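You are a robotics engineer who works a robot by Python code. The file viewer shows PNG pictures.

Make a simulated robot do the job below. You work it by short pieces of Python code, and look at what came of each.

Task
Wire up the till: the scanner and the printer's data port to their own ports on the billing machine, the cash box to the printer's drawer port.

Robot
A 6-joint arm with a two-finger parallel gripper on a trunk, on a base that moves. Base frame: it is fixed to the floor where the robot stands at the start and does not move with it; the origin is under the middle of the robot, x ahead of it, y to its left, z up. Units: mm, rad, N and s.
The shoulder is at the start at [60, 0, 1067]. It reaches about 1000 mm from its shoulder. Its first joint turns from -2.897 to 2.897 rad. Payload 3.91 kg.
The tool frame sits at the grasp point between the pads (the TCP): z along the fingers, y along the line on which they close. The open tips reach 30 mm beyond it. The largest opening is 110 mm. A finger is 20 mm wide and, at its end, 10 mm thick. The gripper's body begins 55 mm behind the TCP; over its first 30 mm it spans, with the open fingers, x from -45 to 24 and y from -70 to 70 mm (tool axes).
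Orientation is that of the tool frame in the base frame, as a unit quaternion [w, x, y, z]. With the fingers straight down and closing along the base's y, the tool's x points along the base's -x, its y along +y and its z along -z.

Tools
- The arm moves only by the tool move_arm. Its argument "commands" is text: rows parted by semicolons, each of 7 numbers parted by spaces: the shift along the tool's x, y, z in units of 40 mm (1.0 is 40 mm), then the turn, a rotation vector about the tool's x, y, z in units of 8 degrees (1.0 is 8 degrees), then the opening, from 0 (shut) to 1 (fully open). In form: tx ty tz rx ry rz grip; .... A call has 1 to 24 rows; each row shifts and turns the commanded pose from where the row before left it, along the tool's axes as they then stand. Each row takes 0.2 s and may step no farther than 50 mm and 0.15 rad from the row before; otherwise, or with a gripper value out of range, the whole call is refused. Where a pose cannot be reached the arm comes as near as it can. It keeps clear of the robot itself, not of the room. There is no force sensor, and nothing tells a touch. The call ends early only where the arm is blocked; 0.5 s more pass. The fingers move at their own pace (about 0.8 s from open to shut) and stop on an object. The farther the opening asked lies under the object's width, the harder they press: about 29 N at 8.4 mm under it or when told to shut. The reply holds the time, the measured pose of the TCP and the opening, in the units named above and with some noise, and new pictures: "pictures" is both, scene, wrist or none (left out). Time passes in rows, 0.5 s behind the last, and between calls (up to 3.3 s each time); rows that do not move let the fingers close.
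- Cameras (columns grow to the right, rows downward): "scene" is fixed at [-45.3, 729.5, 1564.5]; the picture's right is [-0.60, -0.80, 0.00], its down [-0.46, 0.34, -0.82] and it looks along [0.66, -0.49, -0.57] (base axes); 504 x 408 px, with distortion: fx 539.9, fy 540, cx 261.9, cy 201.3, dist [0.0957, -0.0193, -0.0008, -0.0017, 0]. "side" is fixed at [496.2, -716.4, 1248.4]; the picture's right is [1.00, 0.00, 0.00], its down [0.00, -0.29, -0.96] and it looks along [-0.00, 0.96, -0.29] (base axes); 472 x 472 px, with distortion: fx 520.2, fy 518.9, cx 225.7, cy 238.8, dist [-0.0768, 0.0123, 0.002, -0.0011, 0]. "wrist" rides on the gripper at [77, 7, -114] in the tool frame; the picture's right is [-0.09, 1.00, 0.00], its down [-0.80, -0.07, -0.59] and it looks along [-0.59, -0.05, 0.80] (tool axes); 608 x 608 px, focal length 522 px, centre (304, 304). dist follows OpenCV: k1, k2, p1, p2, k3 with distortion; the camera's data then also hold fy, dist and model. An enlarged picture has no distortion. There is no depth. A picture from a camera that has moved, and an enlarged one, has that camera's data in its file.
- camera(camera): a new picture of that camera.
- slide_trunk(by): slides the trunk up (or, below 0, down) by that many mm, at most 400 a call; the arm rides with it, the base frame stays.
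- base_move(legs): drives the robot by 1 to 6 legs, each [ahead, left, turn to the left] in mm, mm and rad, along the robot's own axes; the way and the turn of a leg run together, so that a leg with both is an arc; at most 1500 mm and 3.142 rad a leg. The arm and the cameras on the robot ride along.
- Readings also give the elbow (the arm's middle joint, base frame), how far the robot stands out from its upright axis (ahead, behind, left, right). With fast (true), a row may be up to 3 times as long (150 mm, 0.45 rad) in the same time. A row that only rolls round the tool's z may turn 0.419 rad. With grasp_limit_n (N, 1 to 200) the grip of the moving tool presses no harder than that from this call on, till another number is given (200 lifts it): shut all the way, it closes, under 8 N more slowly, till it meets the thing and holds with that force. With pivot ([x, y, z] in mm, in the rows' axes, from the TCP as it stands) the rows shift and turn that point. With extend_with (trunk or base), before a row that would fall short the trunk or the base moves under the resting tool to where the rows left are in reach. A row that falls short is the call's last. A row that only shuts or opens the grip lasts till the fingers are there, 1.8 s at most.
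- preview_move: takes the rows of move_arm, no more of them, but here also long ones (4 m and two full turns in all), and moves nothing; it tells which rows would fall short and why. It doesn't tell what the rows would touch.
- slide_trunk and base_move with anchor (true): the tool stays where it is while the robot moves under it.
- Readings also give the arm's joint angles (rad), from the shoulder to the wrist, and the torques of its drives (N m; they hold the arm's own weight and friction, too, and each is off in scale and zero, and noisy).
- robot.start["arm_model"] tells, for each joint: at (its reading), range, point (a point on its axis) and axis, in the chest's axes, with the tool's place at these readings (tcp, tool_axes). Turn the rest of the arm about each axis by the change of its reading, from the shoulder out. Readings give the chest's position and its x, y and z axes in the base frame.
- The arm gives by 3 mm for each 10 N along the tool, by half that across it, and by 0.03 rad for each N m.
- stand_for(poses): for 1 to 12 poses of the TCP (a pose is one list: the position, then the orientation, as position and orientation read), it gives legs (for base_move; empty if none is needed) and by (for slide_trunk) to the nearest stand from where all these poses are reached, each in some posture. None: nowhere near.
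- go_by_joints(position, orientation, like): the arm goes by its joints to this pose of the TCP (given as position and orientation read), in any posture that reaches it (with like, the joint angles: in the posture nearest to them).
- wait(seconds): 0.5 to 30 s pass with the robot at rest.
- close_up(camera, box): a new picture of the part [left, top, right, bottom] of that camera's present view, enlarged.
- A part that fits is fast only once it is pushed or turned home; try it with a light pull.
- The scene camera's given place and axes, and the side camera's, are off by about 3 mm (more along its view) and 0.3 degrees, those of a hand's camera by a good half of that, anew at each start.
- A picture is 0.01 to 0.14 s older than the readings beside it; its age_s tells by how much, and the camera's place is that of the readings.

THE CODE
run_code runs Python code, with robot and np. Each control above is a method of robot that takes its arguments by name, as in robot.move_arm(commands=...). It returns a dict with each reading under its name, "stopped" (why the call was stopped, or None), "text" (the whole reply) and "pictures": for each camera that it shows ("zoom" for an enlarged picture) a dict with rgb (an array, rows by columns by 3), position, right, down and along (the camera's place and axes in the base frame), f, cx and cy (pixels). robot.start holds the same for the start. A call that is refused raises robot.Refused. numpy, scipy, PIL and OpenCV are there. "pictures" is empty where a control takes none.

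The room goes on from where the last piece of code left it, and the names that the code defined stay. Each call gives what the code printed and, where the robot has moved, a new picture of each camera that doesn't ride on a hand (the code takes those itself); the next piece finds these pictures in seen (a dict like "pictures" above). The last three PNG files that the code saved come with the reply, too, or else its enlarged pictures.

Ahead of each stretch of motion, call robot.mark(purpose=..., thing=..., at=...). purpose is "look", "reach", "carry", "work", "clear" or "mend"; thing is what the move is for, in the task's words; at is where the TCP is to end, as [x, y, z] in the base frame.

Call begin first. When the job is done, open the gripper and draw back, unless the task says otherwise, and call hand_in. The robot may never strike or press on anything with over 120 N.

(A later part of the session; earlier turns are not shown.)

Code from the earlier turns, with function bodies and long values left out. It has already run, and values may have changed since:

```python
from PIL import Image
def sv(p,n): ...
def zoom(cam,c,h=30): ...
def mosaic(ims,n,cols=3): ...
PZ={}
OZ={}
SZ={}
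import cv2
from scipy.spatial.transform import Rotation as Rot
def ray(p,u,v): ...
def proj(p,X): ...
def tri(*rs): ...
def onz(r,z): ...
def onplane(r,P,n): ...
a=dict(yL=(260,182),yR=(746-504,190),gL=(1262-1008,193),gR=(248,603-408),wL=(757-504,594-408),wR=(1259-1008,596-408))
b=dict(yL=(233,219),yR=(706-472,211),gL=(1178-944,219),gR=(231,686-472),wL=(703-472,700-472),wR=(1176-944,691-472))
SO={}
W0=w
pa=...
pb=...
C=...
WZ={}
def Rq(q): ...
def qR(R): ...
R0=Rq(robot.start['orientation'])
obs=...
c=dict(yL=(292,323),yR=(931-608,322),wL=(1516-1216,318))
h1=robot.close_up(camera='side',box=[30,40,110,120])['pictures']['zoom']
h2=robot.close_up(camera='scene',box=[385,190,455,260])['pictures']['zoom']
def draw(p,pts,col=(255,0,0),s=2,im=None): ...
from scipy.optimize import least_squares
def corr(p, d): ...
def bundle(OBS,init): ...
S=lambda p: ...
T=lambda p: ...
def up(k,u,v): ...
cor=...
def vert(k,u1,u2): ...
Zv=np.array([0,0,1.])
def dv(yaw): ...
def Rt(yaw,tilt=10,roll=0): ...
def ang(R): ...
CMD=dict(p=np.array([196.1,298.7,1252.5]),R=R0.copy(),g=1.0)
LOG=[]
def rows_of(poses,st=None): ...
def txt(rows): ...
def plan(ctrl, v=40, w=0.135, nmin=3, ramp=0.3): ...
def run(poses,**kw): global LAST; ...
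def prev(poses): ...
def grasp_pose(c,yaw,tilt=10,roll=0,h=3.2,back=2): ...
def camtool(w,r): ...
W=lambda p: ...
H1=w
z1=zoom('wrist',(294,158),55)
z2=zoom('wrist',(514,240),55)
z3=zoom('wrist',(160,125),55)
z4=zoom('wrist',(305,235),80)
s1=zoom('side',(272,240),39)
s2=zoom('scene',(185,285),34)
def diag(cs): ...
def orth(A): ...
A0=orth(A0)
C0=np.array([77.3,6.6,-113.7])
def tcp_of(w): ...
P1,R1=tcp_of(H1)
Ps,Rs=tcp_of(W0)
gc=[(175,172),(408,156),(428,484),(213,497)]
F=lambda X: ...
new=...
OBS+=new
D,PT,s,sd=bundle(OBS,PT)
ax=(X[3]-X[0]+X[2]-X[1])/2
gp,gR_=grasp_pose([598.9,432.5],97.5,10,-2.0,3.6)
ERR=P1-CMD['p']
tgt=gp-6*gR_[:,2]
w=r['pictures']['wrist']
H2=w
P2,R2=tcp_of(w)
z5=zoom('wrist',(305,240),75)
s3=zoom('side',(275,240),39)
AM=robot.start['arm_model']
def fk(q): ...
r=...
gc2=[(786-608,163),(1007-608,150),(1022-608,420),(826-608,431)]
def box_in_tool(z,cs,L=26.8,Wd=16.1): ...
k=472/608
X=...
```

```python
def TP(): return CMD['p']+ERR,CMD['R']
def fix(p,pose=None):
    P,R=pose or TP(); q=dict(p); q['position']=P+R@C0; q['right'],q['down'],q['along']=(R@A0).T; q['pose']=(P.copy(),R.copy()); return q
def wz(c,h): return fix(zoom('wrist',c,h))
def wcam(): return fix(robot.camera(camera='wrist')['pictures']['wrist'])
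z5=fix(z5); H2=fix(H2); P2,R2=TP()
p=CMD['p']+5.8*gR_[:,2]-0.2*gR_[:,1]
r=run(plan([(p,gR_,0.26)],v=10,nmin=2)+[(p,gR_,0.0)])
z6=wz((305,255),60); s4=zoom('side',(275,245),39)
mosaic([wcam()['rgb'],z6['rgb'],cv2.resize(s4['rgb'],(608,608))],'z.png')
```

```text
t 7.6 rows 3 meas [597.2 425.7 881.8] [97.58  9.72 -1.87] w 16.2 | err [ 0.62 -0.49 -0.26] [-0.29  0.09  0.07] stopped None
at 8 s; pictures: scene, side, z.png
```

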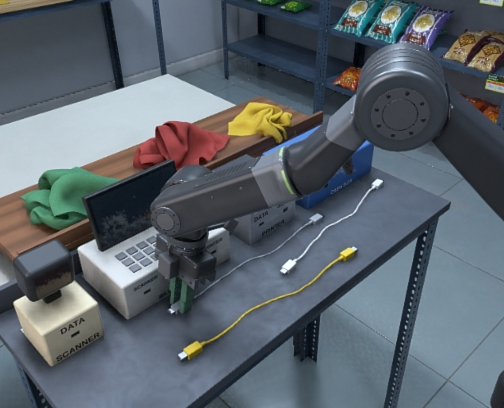

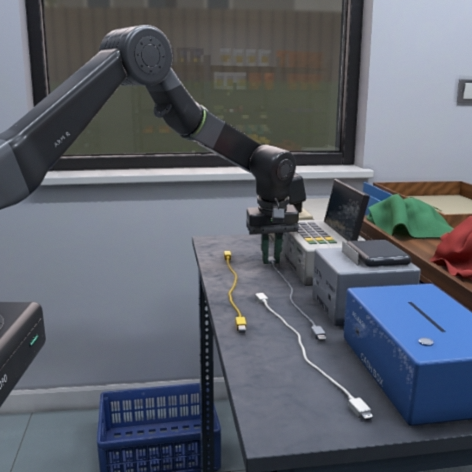

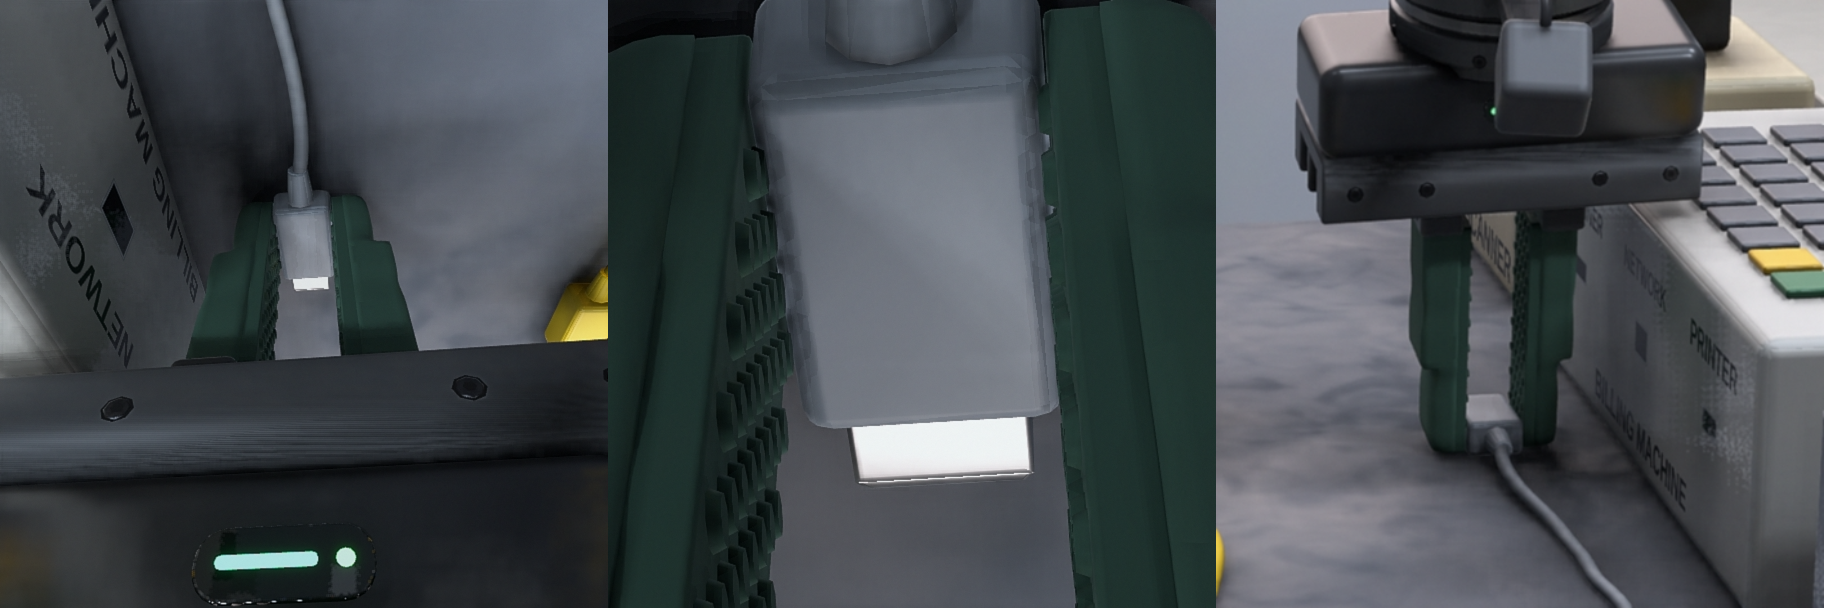

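```python
YAW=7.68; nrm=dv(YAW); lat=np.cross(Zv,nrm)
Rin=Rt(YAW,10,0)
tip_t=np.array([-26.0,0,32.7])
def cmd_for_tip(X,R=None,tt=None):
    R=Rin if R is None else R; tt=tip_t if tt is None else tt
    return np.array(X)-R@tt-ERR
pre=cmd_for_tip(PT['sc']-18*nrm); print(pre)
p0=CMD['p'].copy()
ctrl=[(p0+[-4,0,42],Rt(97.5,10,-1),0),(np.array([520,500,p0[2]+55]),Rt(60,10,0),0),(pre-55*nrm+[0,0,6],Rt(12,10,0),0),(pre,Rin,0)]
path=plan(ctrl,v=26,w=0.12); prev(path)
robot.mark(purpose='carry',thing="grey cable's plug to the scanner's DATA port",at=list(map(float,pre+ERR+28*nrm)))
r=run(path)
wa=wcam(); uv=proj(W(wa),PT['sc']); print(uv)
za=wz((312,305),50); sa=zoom('side',proj(T(robot.start['pictures']['side']),PT['sc']-8*nrm),39)
mosaic([wa['rgb'],za['rgb'],cv2.resize(sa['rgb'],(608,608))],'z.png')
```

```text
[561.78 604.26 917.97]
18 every row is in reach
t 11.6 rows 18 meas [562.3 604.3 917. ] [ 8.15  9.87 -0.24] w 16.2 | err [ 0.52  0.04 -0.97] [-0.26  0.09  0.47] stopped None
[315.05 325.45]
at 12 s; pictures: scene, side, z.png
```

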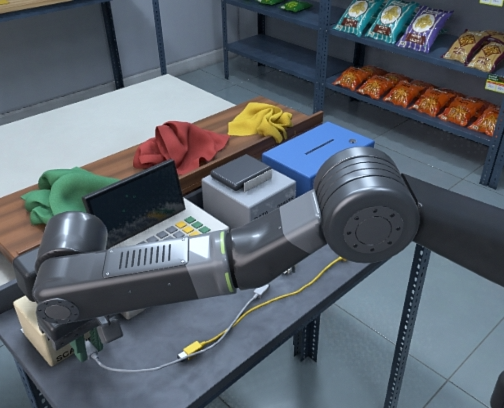

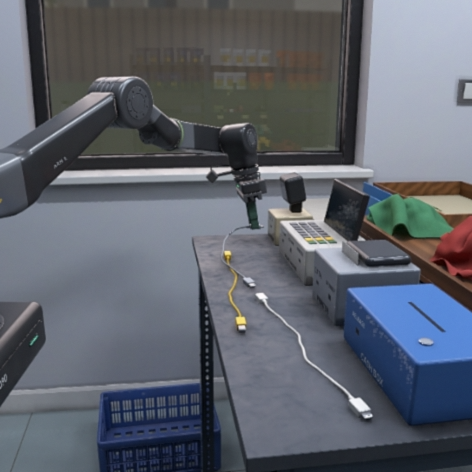

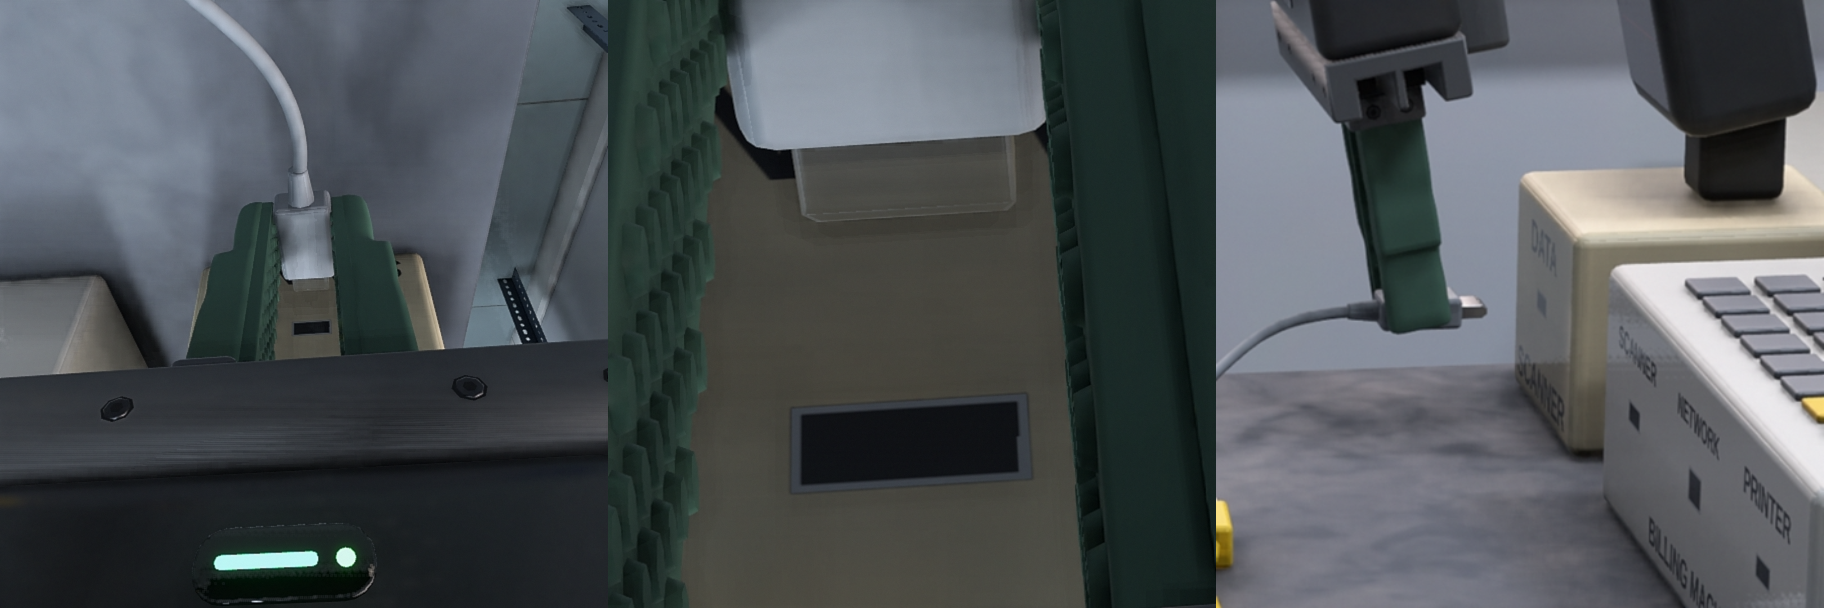

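```python
def crop(p,c,h,s):
    c=np.round(c).astype(int); im=p['rgb'][c[1]-h:c[1]+h,c[0]-h:c[0]+h]
    q=dict(p); q['rgb']=cv2.resize(im,None,fx=s,fy=s,interpolation=cv2.INTER_CUBIC); q['f']=p['f']*s; q['cx']=(p['cx']-c[0]+h)*s; q['cy']=(p['cy']-c[1]+h)*s
    return q
def enh(im):
    lo,hi=np.percentile(im,[0.5,99.5]); return np.clip((im-lo)/(hi-lo)*255,0,255).astype(np.uint8)
ca=crop(sa,(190,237),90,6); cb=crop(za,(304,304),270,2)
mosaic([ca['rgb'],enh(cb['rgb'])],'z.png',2)
```

```text
at 12 s; pictures: none, as the robot has not moved
```

View /workdir/runs/start0/z.png

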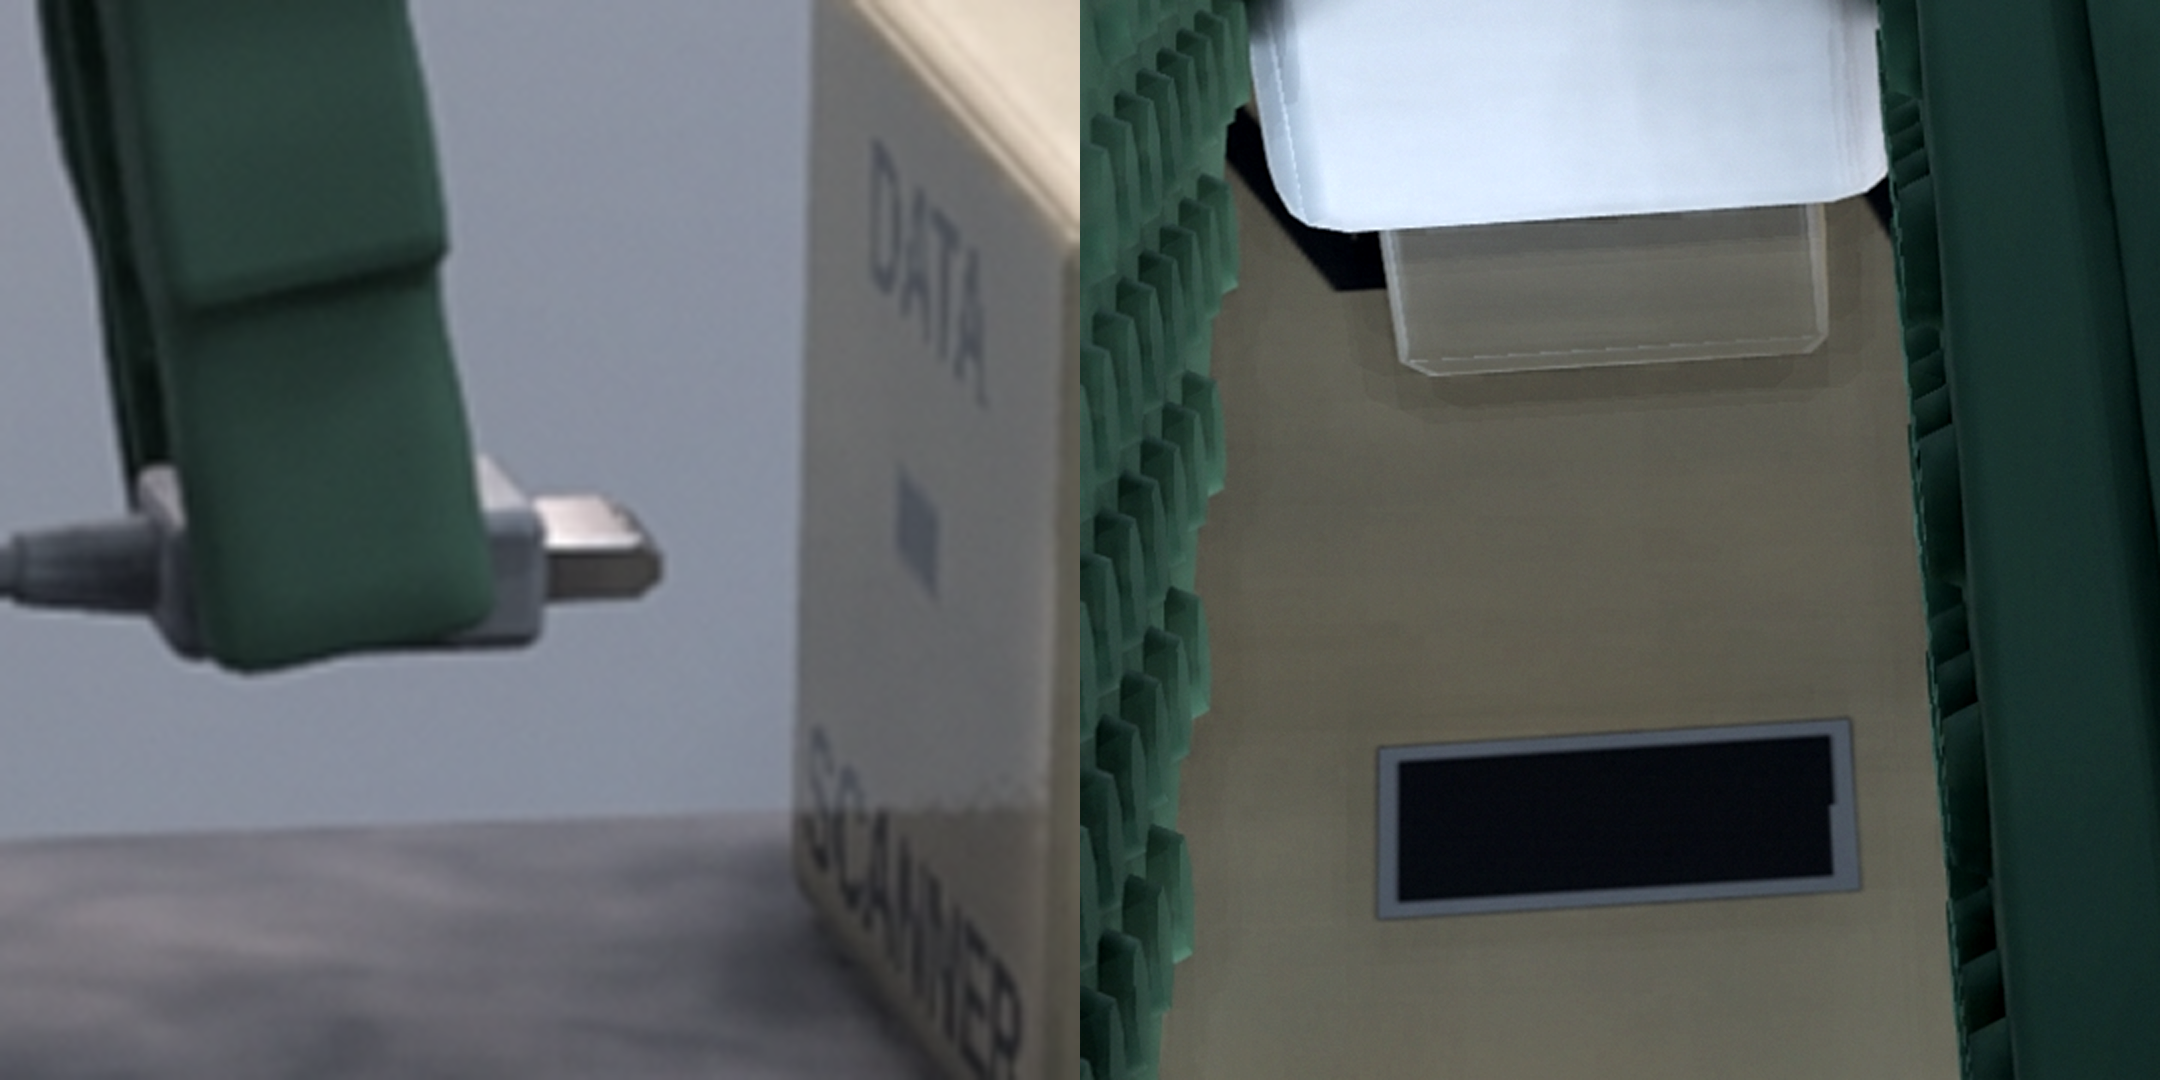

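```python
def rel(X,O): X=np.array(X)-O; return np.array([X@nrm,X@lat,X[2]])
pc=[(1398-1080,762),(1831-1080,735),(1833-1080,874),(1398-1080,903)]
Xp,e=tri(ray(W(cb),*diag(pc)),ray(T(ca),917,531)); print('port',Xp,e,PT['sc'])
Xa,e1=tri(ray(W(cb),1402-1080,361),ray(T(ca),643,548)); Xb,e2=tri(ray(W(cb),1826-1080,337),ray(T(ca),601,495))
print(rel(Xa,Xp),rel(Xb,Xp),e1,e2)
P,R=TP(); print('in tool',R.T@((Xa+Xb)/2-P))
Q=np.array([onplane(ray(W(cb),*u),Xp,nrm) for u in pc]); print([rel(q,Xp) for q in Q])
Q=np.array([onplane(ray(W(cb),*u),Xp,nrm) for u in [(298,747),(770,717),(781,889),(296,920)]]); print([rel(q,Xp) for q in Q])
zt=(Xa[2]+Xb[2])/2
Q=np.array([onz(ray(W(cb),*u),zt) for u in [(300,232),(744,205),(746,337),(322,361)]]); print([rel(q,Xp) for q in Q])
# side silhouette in the plane of the tip's near side
for u in [(545,549),(643,548),(662,565),(645,597),(546,600),(540,512),(538,644),(160,560),(10,575)]:
    print(u,rel(onplane(ray(T(ca),*u),Xa,lat),Xp))
print(box_in_tool(fix(z6),[(757-608,90),(1035-608,72),(1056-608,410),(806-608,428)]))
```

```text
port [613.03 608.55 892.15] [0.34412389834448603, 0.3441238983443129] [613.06 609.86 891.36]
[-21.18  -4.42   0.72] [-21.91   7.39   1.63] [0.533783052526959, 0.5337830525267612] [0.5770777083783405, 0.5770777083786076]
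in tool [-22.65   0.2   30.11]
[array([ 0.  , -6.61, -2.41]), array([ 0.  ,  6.66, -2.31]), array([0.  , 6.46, 3.22]), array([-0.  , -6.61,  3.22])]
[array([ 0.  , -7.22, -3.07]), array([-0.  ,  7.28, -2.98]), array([-0.  ,  7.26,  3.88]), array([-0.  , -7.27,  3.82])]
[array([-25.9 ,  -4.48,   1.17]), array([-25.7 ,   7.62,   1.17]), array([-20.63,   7.42,   1.17]), array([-20.88,  -4.39,   1.17])]
(545, 549) [-28.82  -4.42   0.5 ]
(643, 548) [-21.55  -4.42   0.33]
(662, 565) [-20.11  -4.42  -1.  ]
(645, 597) [-21.32  -4.42  -3.37]
(546, 600) [-28.66  -4.42  -3.36]
(540, 512) [-29.25  -4.42   3.3 ]
(538, 644) [-29.18  -4.42  -6.66]
(160, 560) [-57.25  -4.42   0.6 ]
(10, 575) [-68.27  -4.42  -0.16]
(array([572.38, 604.23, 894.55]), np.float64(7.324390973583438), array([-3.84, -0.14, 25.55]), np.float64(1.7408404409844138))
at 12 s; pictures: none, as the robot has not moved
```

```python
def w3(v): return v[0]*nrm+v[1]*lat+v[2]*Zv
P,R=TP(); tip_t=R.T@(Xp+w3([-20.0,1.5,-0.85])-P); print(tip_t)
PORT=Xp.copy()
robot.mark(purpose='work',thing="push the grey plug into the scanner's DATA port",at=list(map(float,cmd_for_tip(PORT+9*nrm)+ERR)))
p=cmd_for_tip(PORT-3*nrm)
r=run(plan([(p,Rin,0)],v=8))
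SIDE=robot.start['pictures']['side']; SCENE=robot.start['pictures']['scene']
def look(port,back=5,c=(312,295)):
    global za,sa,ca,cb
    za=wz(c,50); sa=zoom('side',proj(T(SIDE),port-back*nrm),39)
    sc_=np.linalg.norm(port-SIDE['position'])/1370
    h=int(round(90/sc_/10)*10); s_=1080/(2*h)
    ca=crop(sa,proj(T(sa),port-(back+6)*nrm),h,s_); cb=crop(za,(304,304),270,2)
    mosaic([ca['rgb'],enh(cb['rgb'])],'z.png',2)
look(PORT)
```

```text
[-23.82   0.21  32.37]
t 12.7 rows 4 meas [580.4 604.9 918.5] [ 7.69  9.75 -0.31] w 16.2 | err [ 1.57 -0.14 -0.32] [-0.34  0.2   0.01] stopped None
at 13 s; pictures: scene, side
```

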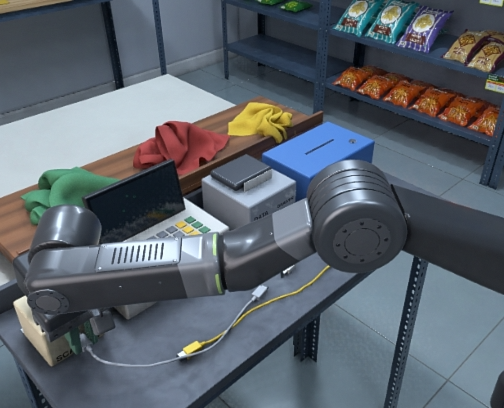

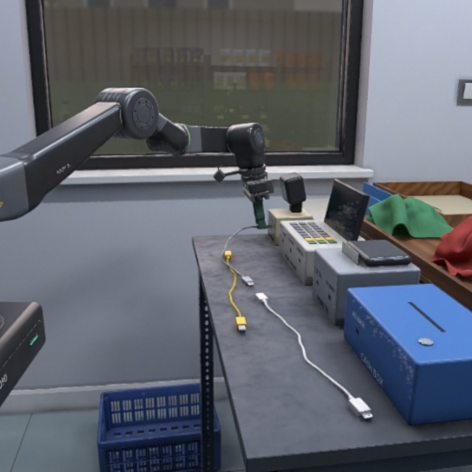

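View /workdir/runs/start0/z.png

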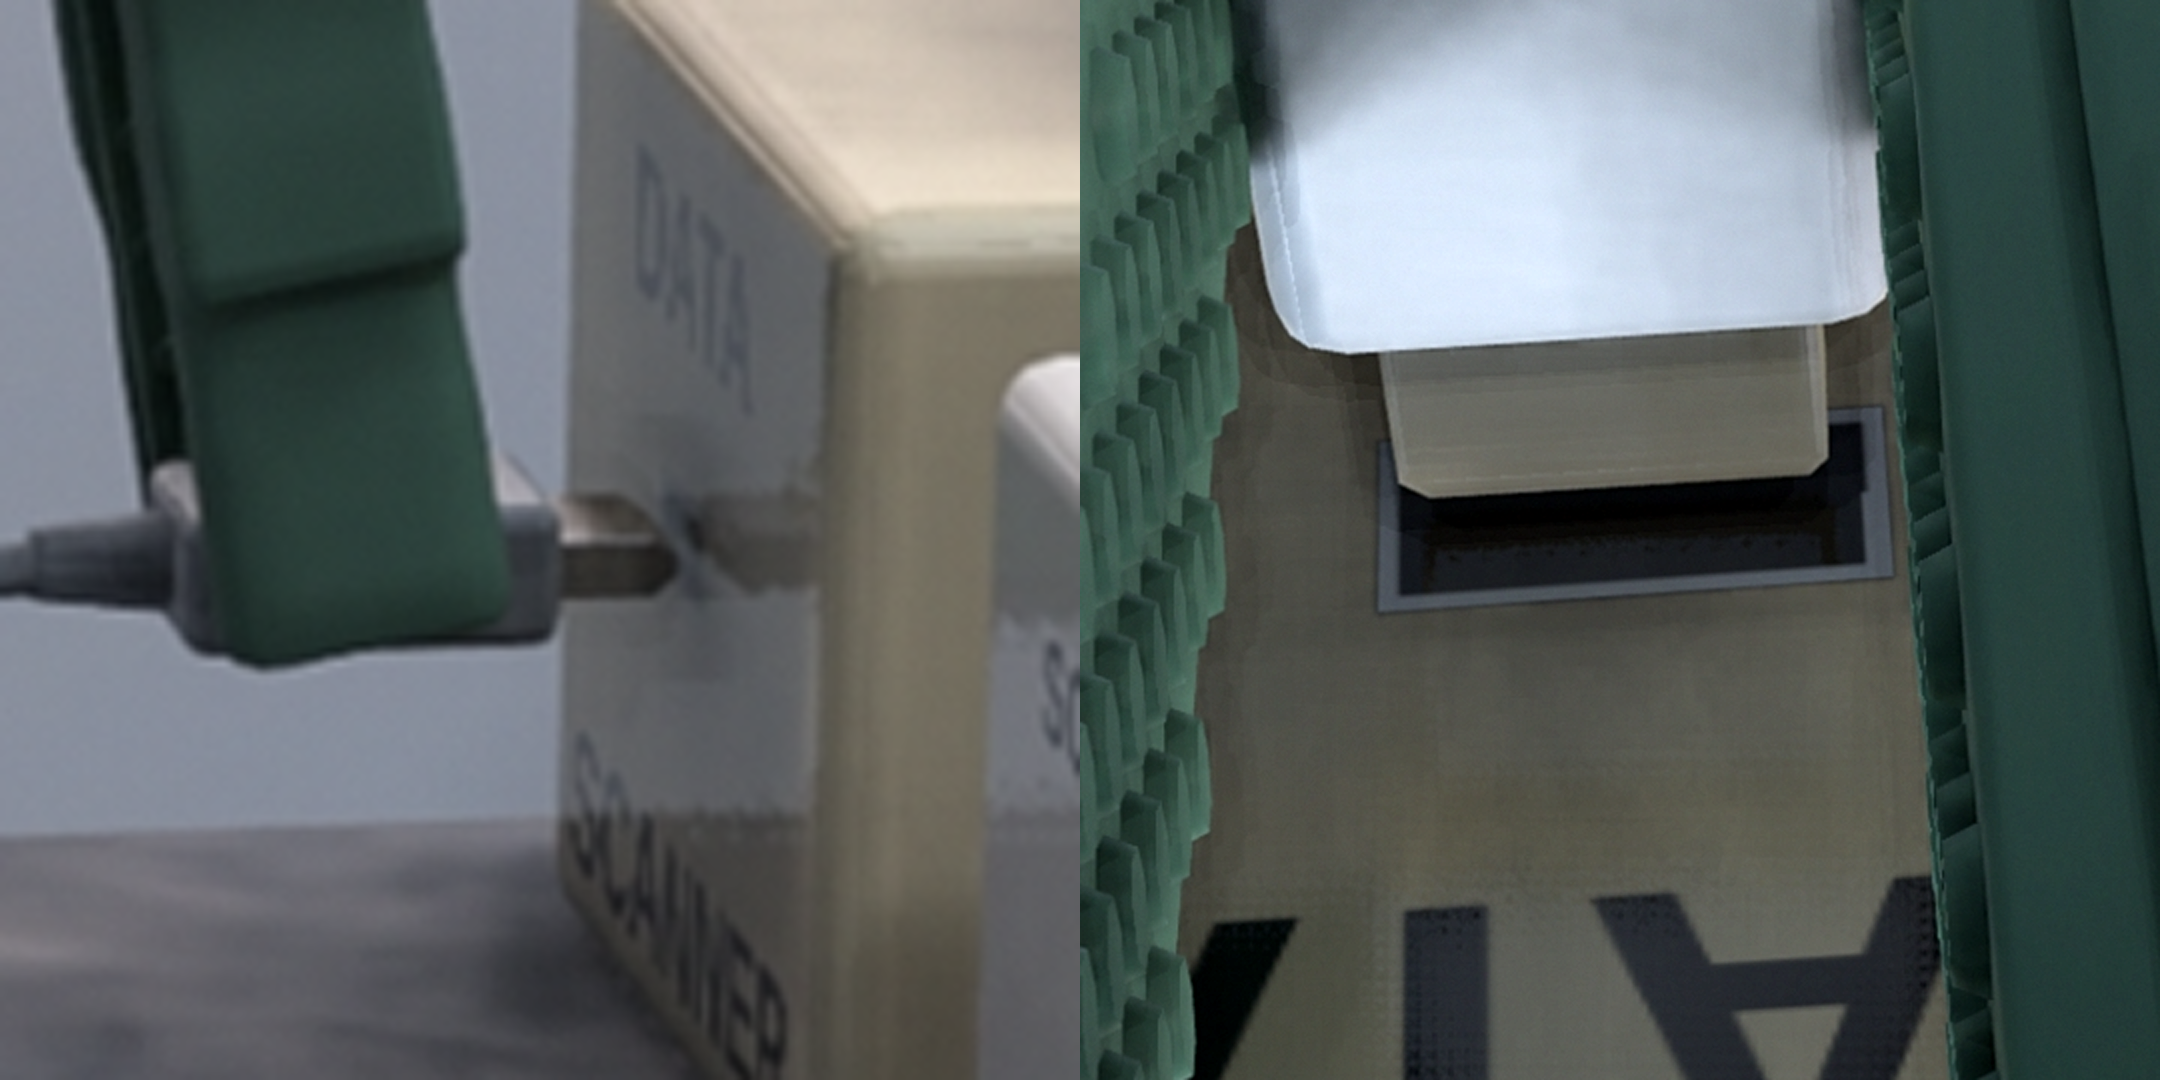

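```python
def measure(port,rim,tipw,tips,ports=None,th=4.5,ch=1.4):
    # rim: port corners in the wrist crop; tipw: top front corners of the tip (wrist); tips: (column of chamfer start near side, far-top row, near-bottom row) in the side crop
    rim=[(u-1080,v) for u,v in rim]; tipw=[(u-1080,v) for u,v in tipw]
    rs=ray(T(ca),*ports) if ports is not None else (np.array(T(ca)['position']),(port-T(ca)['position'])/np.linalg.norm(port-T(ca)['position']))
    Xp,e=tri(ray(W(cb),*diag(rim)),rs); Xw=onplane(ray(W(cb),*diag(rim)),Xp,nrm)
    Xs=onplane(rs,Xp,lat)
    print('port',Xp,'wrist',rel(Xw,Xp),'side',rel(Xs,Xp))
    Xa,e=tri(ray(W(cb),*tipw[0]),ray(T(ca),tips[0],(tips[1]+tips[2])/2))
    zt=Xp[2]+th/2
    for it in range(4):
        Q=np.array([onz(ray(W(cb),*u),zt) for u in tipw]); M=Q.mean(0)
        N=onplane(ray(T(ca),tips[0],tips[2]),Q[0],lat)
        u=proj(T(ca),N+(M-Q[0])@lat*lat)[0]
        Cs=onplane(ray(T(ca),u,(tips[1]+tips[2])/2),M,lat)
        dz=(Cs-Xs)[2]; zt=Xw[2]+dz+th/2
    print('width',np.linalg.norm(Q[0]-Q[1]),'skew',(Q[1]-Q[0])@nrm,'along wrist',(M-Xw)@nrm+ch,'along side',(N-Xs)@nrm+ch,'lat',(M-Xw)@lat,'dz',dz)
    return np.array([((M-Xw)@nrm+(N-Xs)@nrm)/2+ch,(M-Xw)@lat,dz]),Xp
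PS=PORT+w3([-0.23,0,-0.25]); print(proj(T(ca),PS))
off,Xp=measure(PS,[(1379,443),(1883,405),(1894,577),(1378,613)],[(1400,483),(1828,457)],(660,492,597))
```

```text
[682.87 537.4 ]
port [612.91 608.82 891.91] wrist [-0.    0.01  0.17] side [-0.08  0.   -0.09]
width 11.93857858447388 skew 0.17994870522011785 along wrist -2.0875546971489904 along side -1.585250695211729 lat -0.28313371517554353 dz -0.364740076275325
at 13 s; pictures: none, as the robot has not moved
```

```python
p0=CMD['p']+w3([0,0.28,0.35]); SEAT=p0+10.9*nrm
print(LAST['joint torques'])
poses=[(p0+d*nrm,Rin,0) for d in (1,3.5,6.5,9.5,12,13.9,13.9)]
r=run(poses); print(r['joint torques'])
look(PORT); sv(np.array(Image.open('z.png')),'z1.png')
```

```text
[-0.91, -32.63, 0.19, -8.98, -1.29, -0.08, 0.03]
t 14.2 rows 7 meas [589.5 607.8 919. ] [ 7.33  9.28 -0.37] w 16.1 | err [-3.06  0.62 -0.17] [-0.46  0.66 -0.35] stopped None
[3.39, -33.82, 0.26, -11.19, -2.64, -1.87, -0.08]
at 14 s; pictures: scene, side
```

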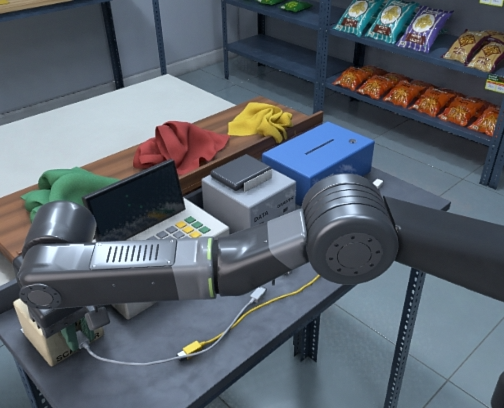

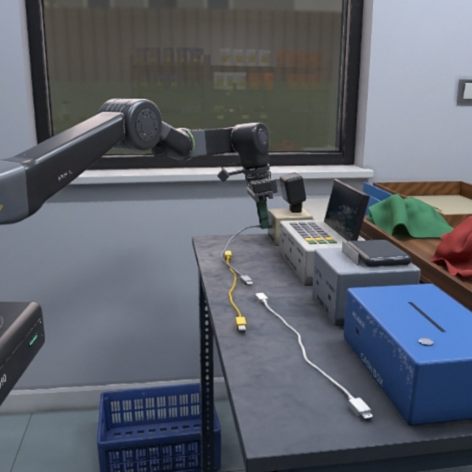

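View /workdir/runs/start0/z.png

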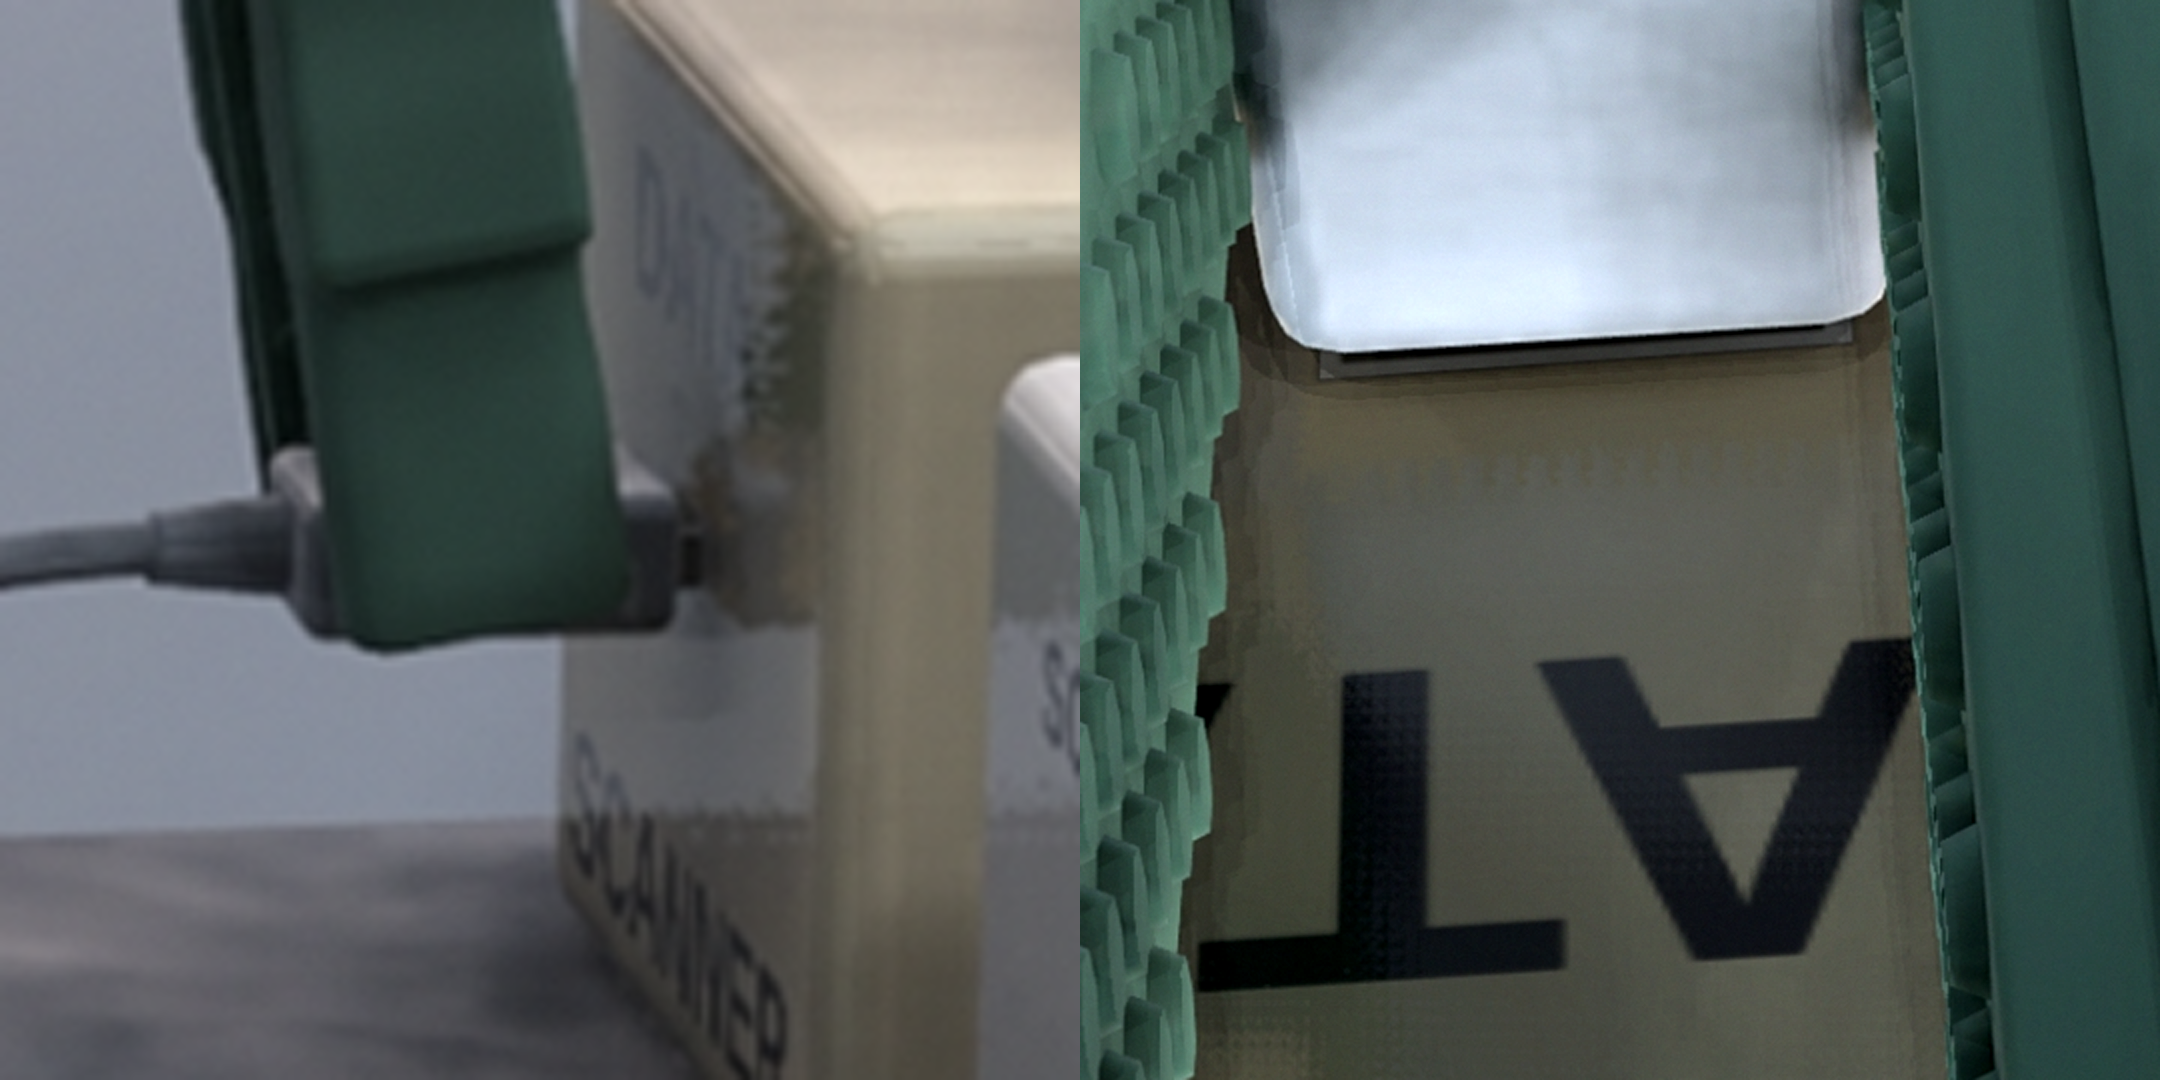

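```python
def jac(q,off=np.array([-10,0,30.])):
    Tm=np.eye(4);ax_=[];pt=[]
    for i in range(7):
        ax=np.array(AM['axis'][i]); p=np.array(AM['point'][i])
        ax_.append(Tm[:3,:3]@ax); pt.append((Tm@np.r_[p,1])[:3])
        if not ax.any(): continue
        Rr=Rot.from_rotvec(ax/np.linalg.norm(ax)*(q[i]-AM['at'][i])).as_matrix()
        M=np.eye(4);M[:3,:3]=Rr;M[:3,3]=p-Rr@p; Tm=Tm@M
    P,R=fk(q);X=P+R@off
    return np.array([np.cross(a_,X-p)/1000 for a_,p in zip(ax_,pt)])
def force(r,ref):
    J=jac(r['joint angles']); wt=np.array([1,.5,0,1,4,4,4.])
    Fv=np.linalg.lstsq(J*wt[:,None],(np.array(r['joint torques'])-ref['joint torques'])*wt,rcond=None)[0]
    return np.array([Fv@nrm,Fv@lat,Fv[2]])
REF=LOG[-2][1]; print(force(LAST,REF))
r=run([(SEAT+d*nrm,Rin,0) for d in (5,7,8,8)]); print(r['joint torques'],force(r,REF))
def show():
    im=Image.open('z.png'); im.resize((im.width*3//4,im.height*3//4)).save('v.png')
look(PORT); show()
```

```text
[ 9.88  1.62 -0.26]
t 15.1 rows 4 meas [590.8 608.  919.7] [ 7.66  8.81 -0.59] w 16.1 | err [-6.72  0.16  0.53] [-0.74  1.1  -0.03] stopped None
[6.72, -35.58, 0.23, -14.58, -3.73, -3.61, -0.06] [18.3   3.97  1.38]
at 15 s; pictures: scene, side, v.png
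```

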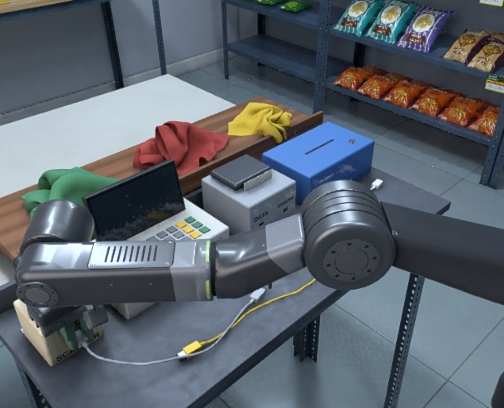

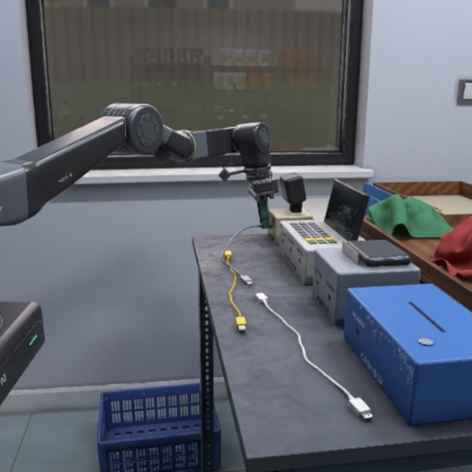

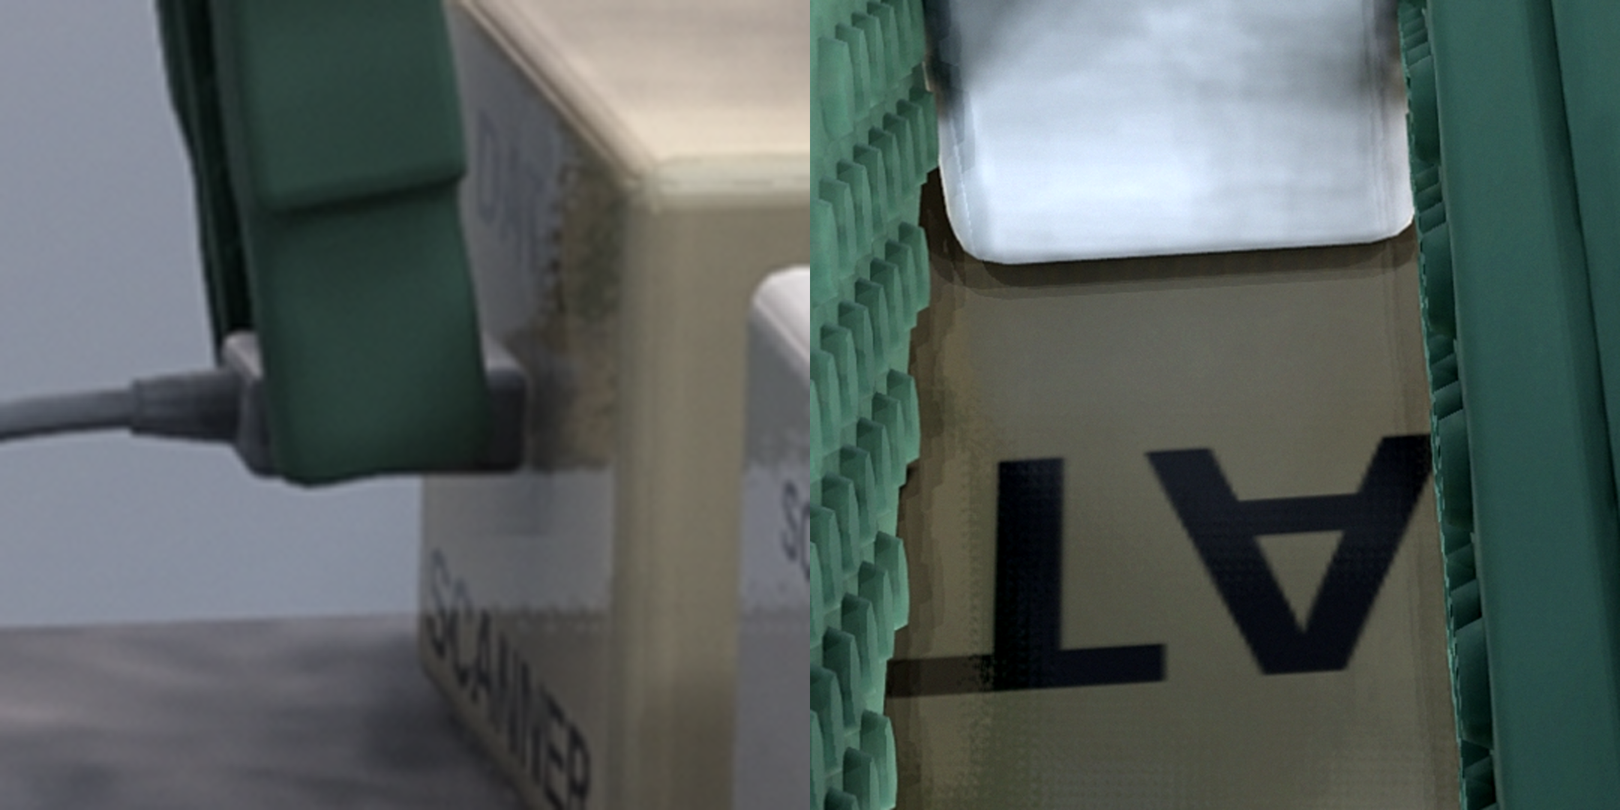

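View /workdir/runs/start0/z.png

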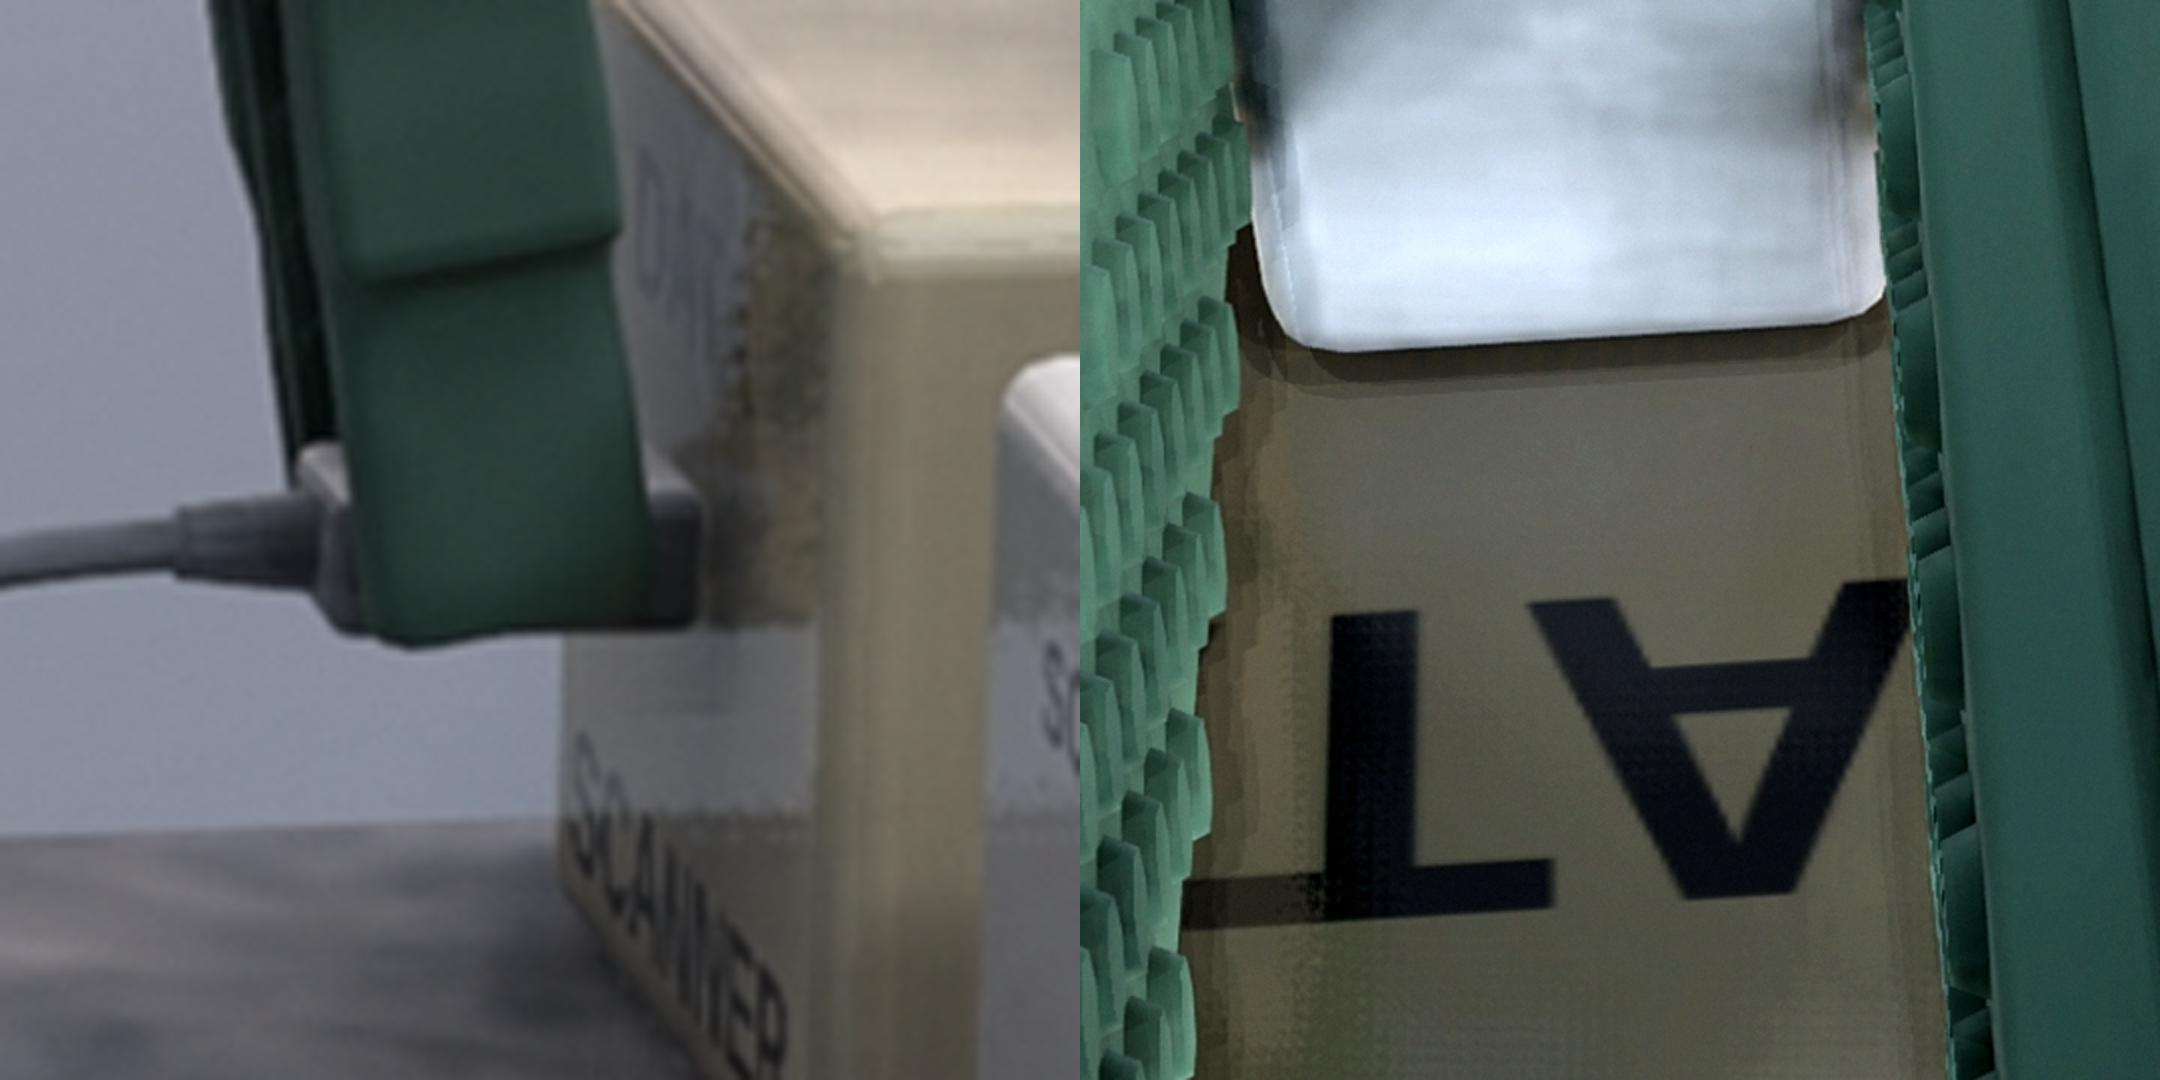

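```python
r=run([(SEAT+d*nrm,Rin,0) for d in (4,0,-2,-2)]); print(r['joint torques'],force(r,REF))
look(PORT); show()
```

```text
t 16.0 rows 4 meas [590.6 607.1 919.3] [ 7.48 10.   -0.08] w 16.1 | err [2.99 0.59 0.13] [-0.08 -0.01 -0.2 ] stopped None
[-0.91, -32.75, 0.26, -8.47, -1.23, 0.78, 0.07] [-3.03 -2.44  1.12]
at 16 s; pictures: scene, side, v.png
```

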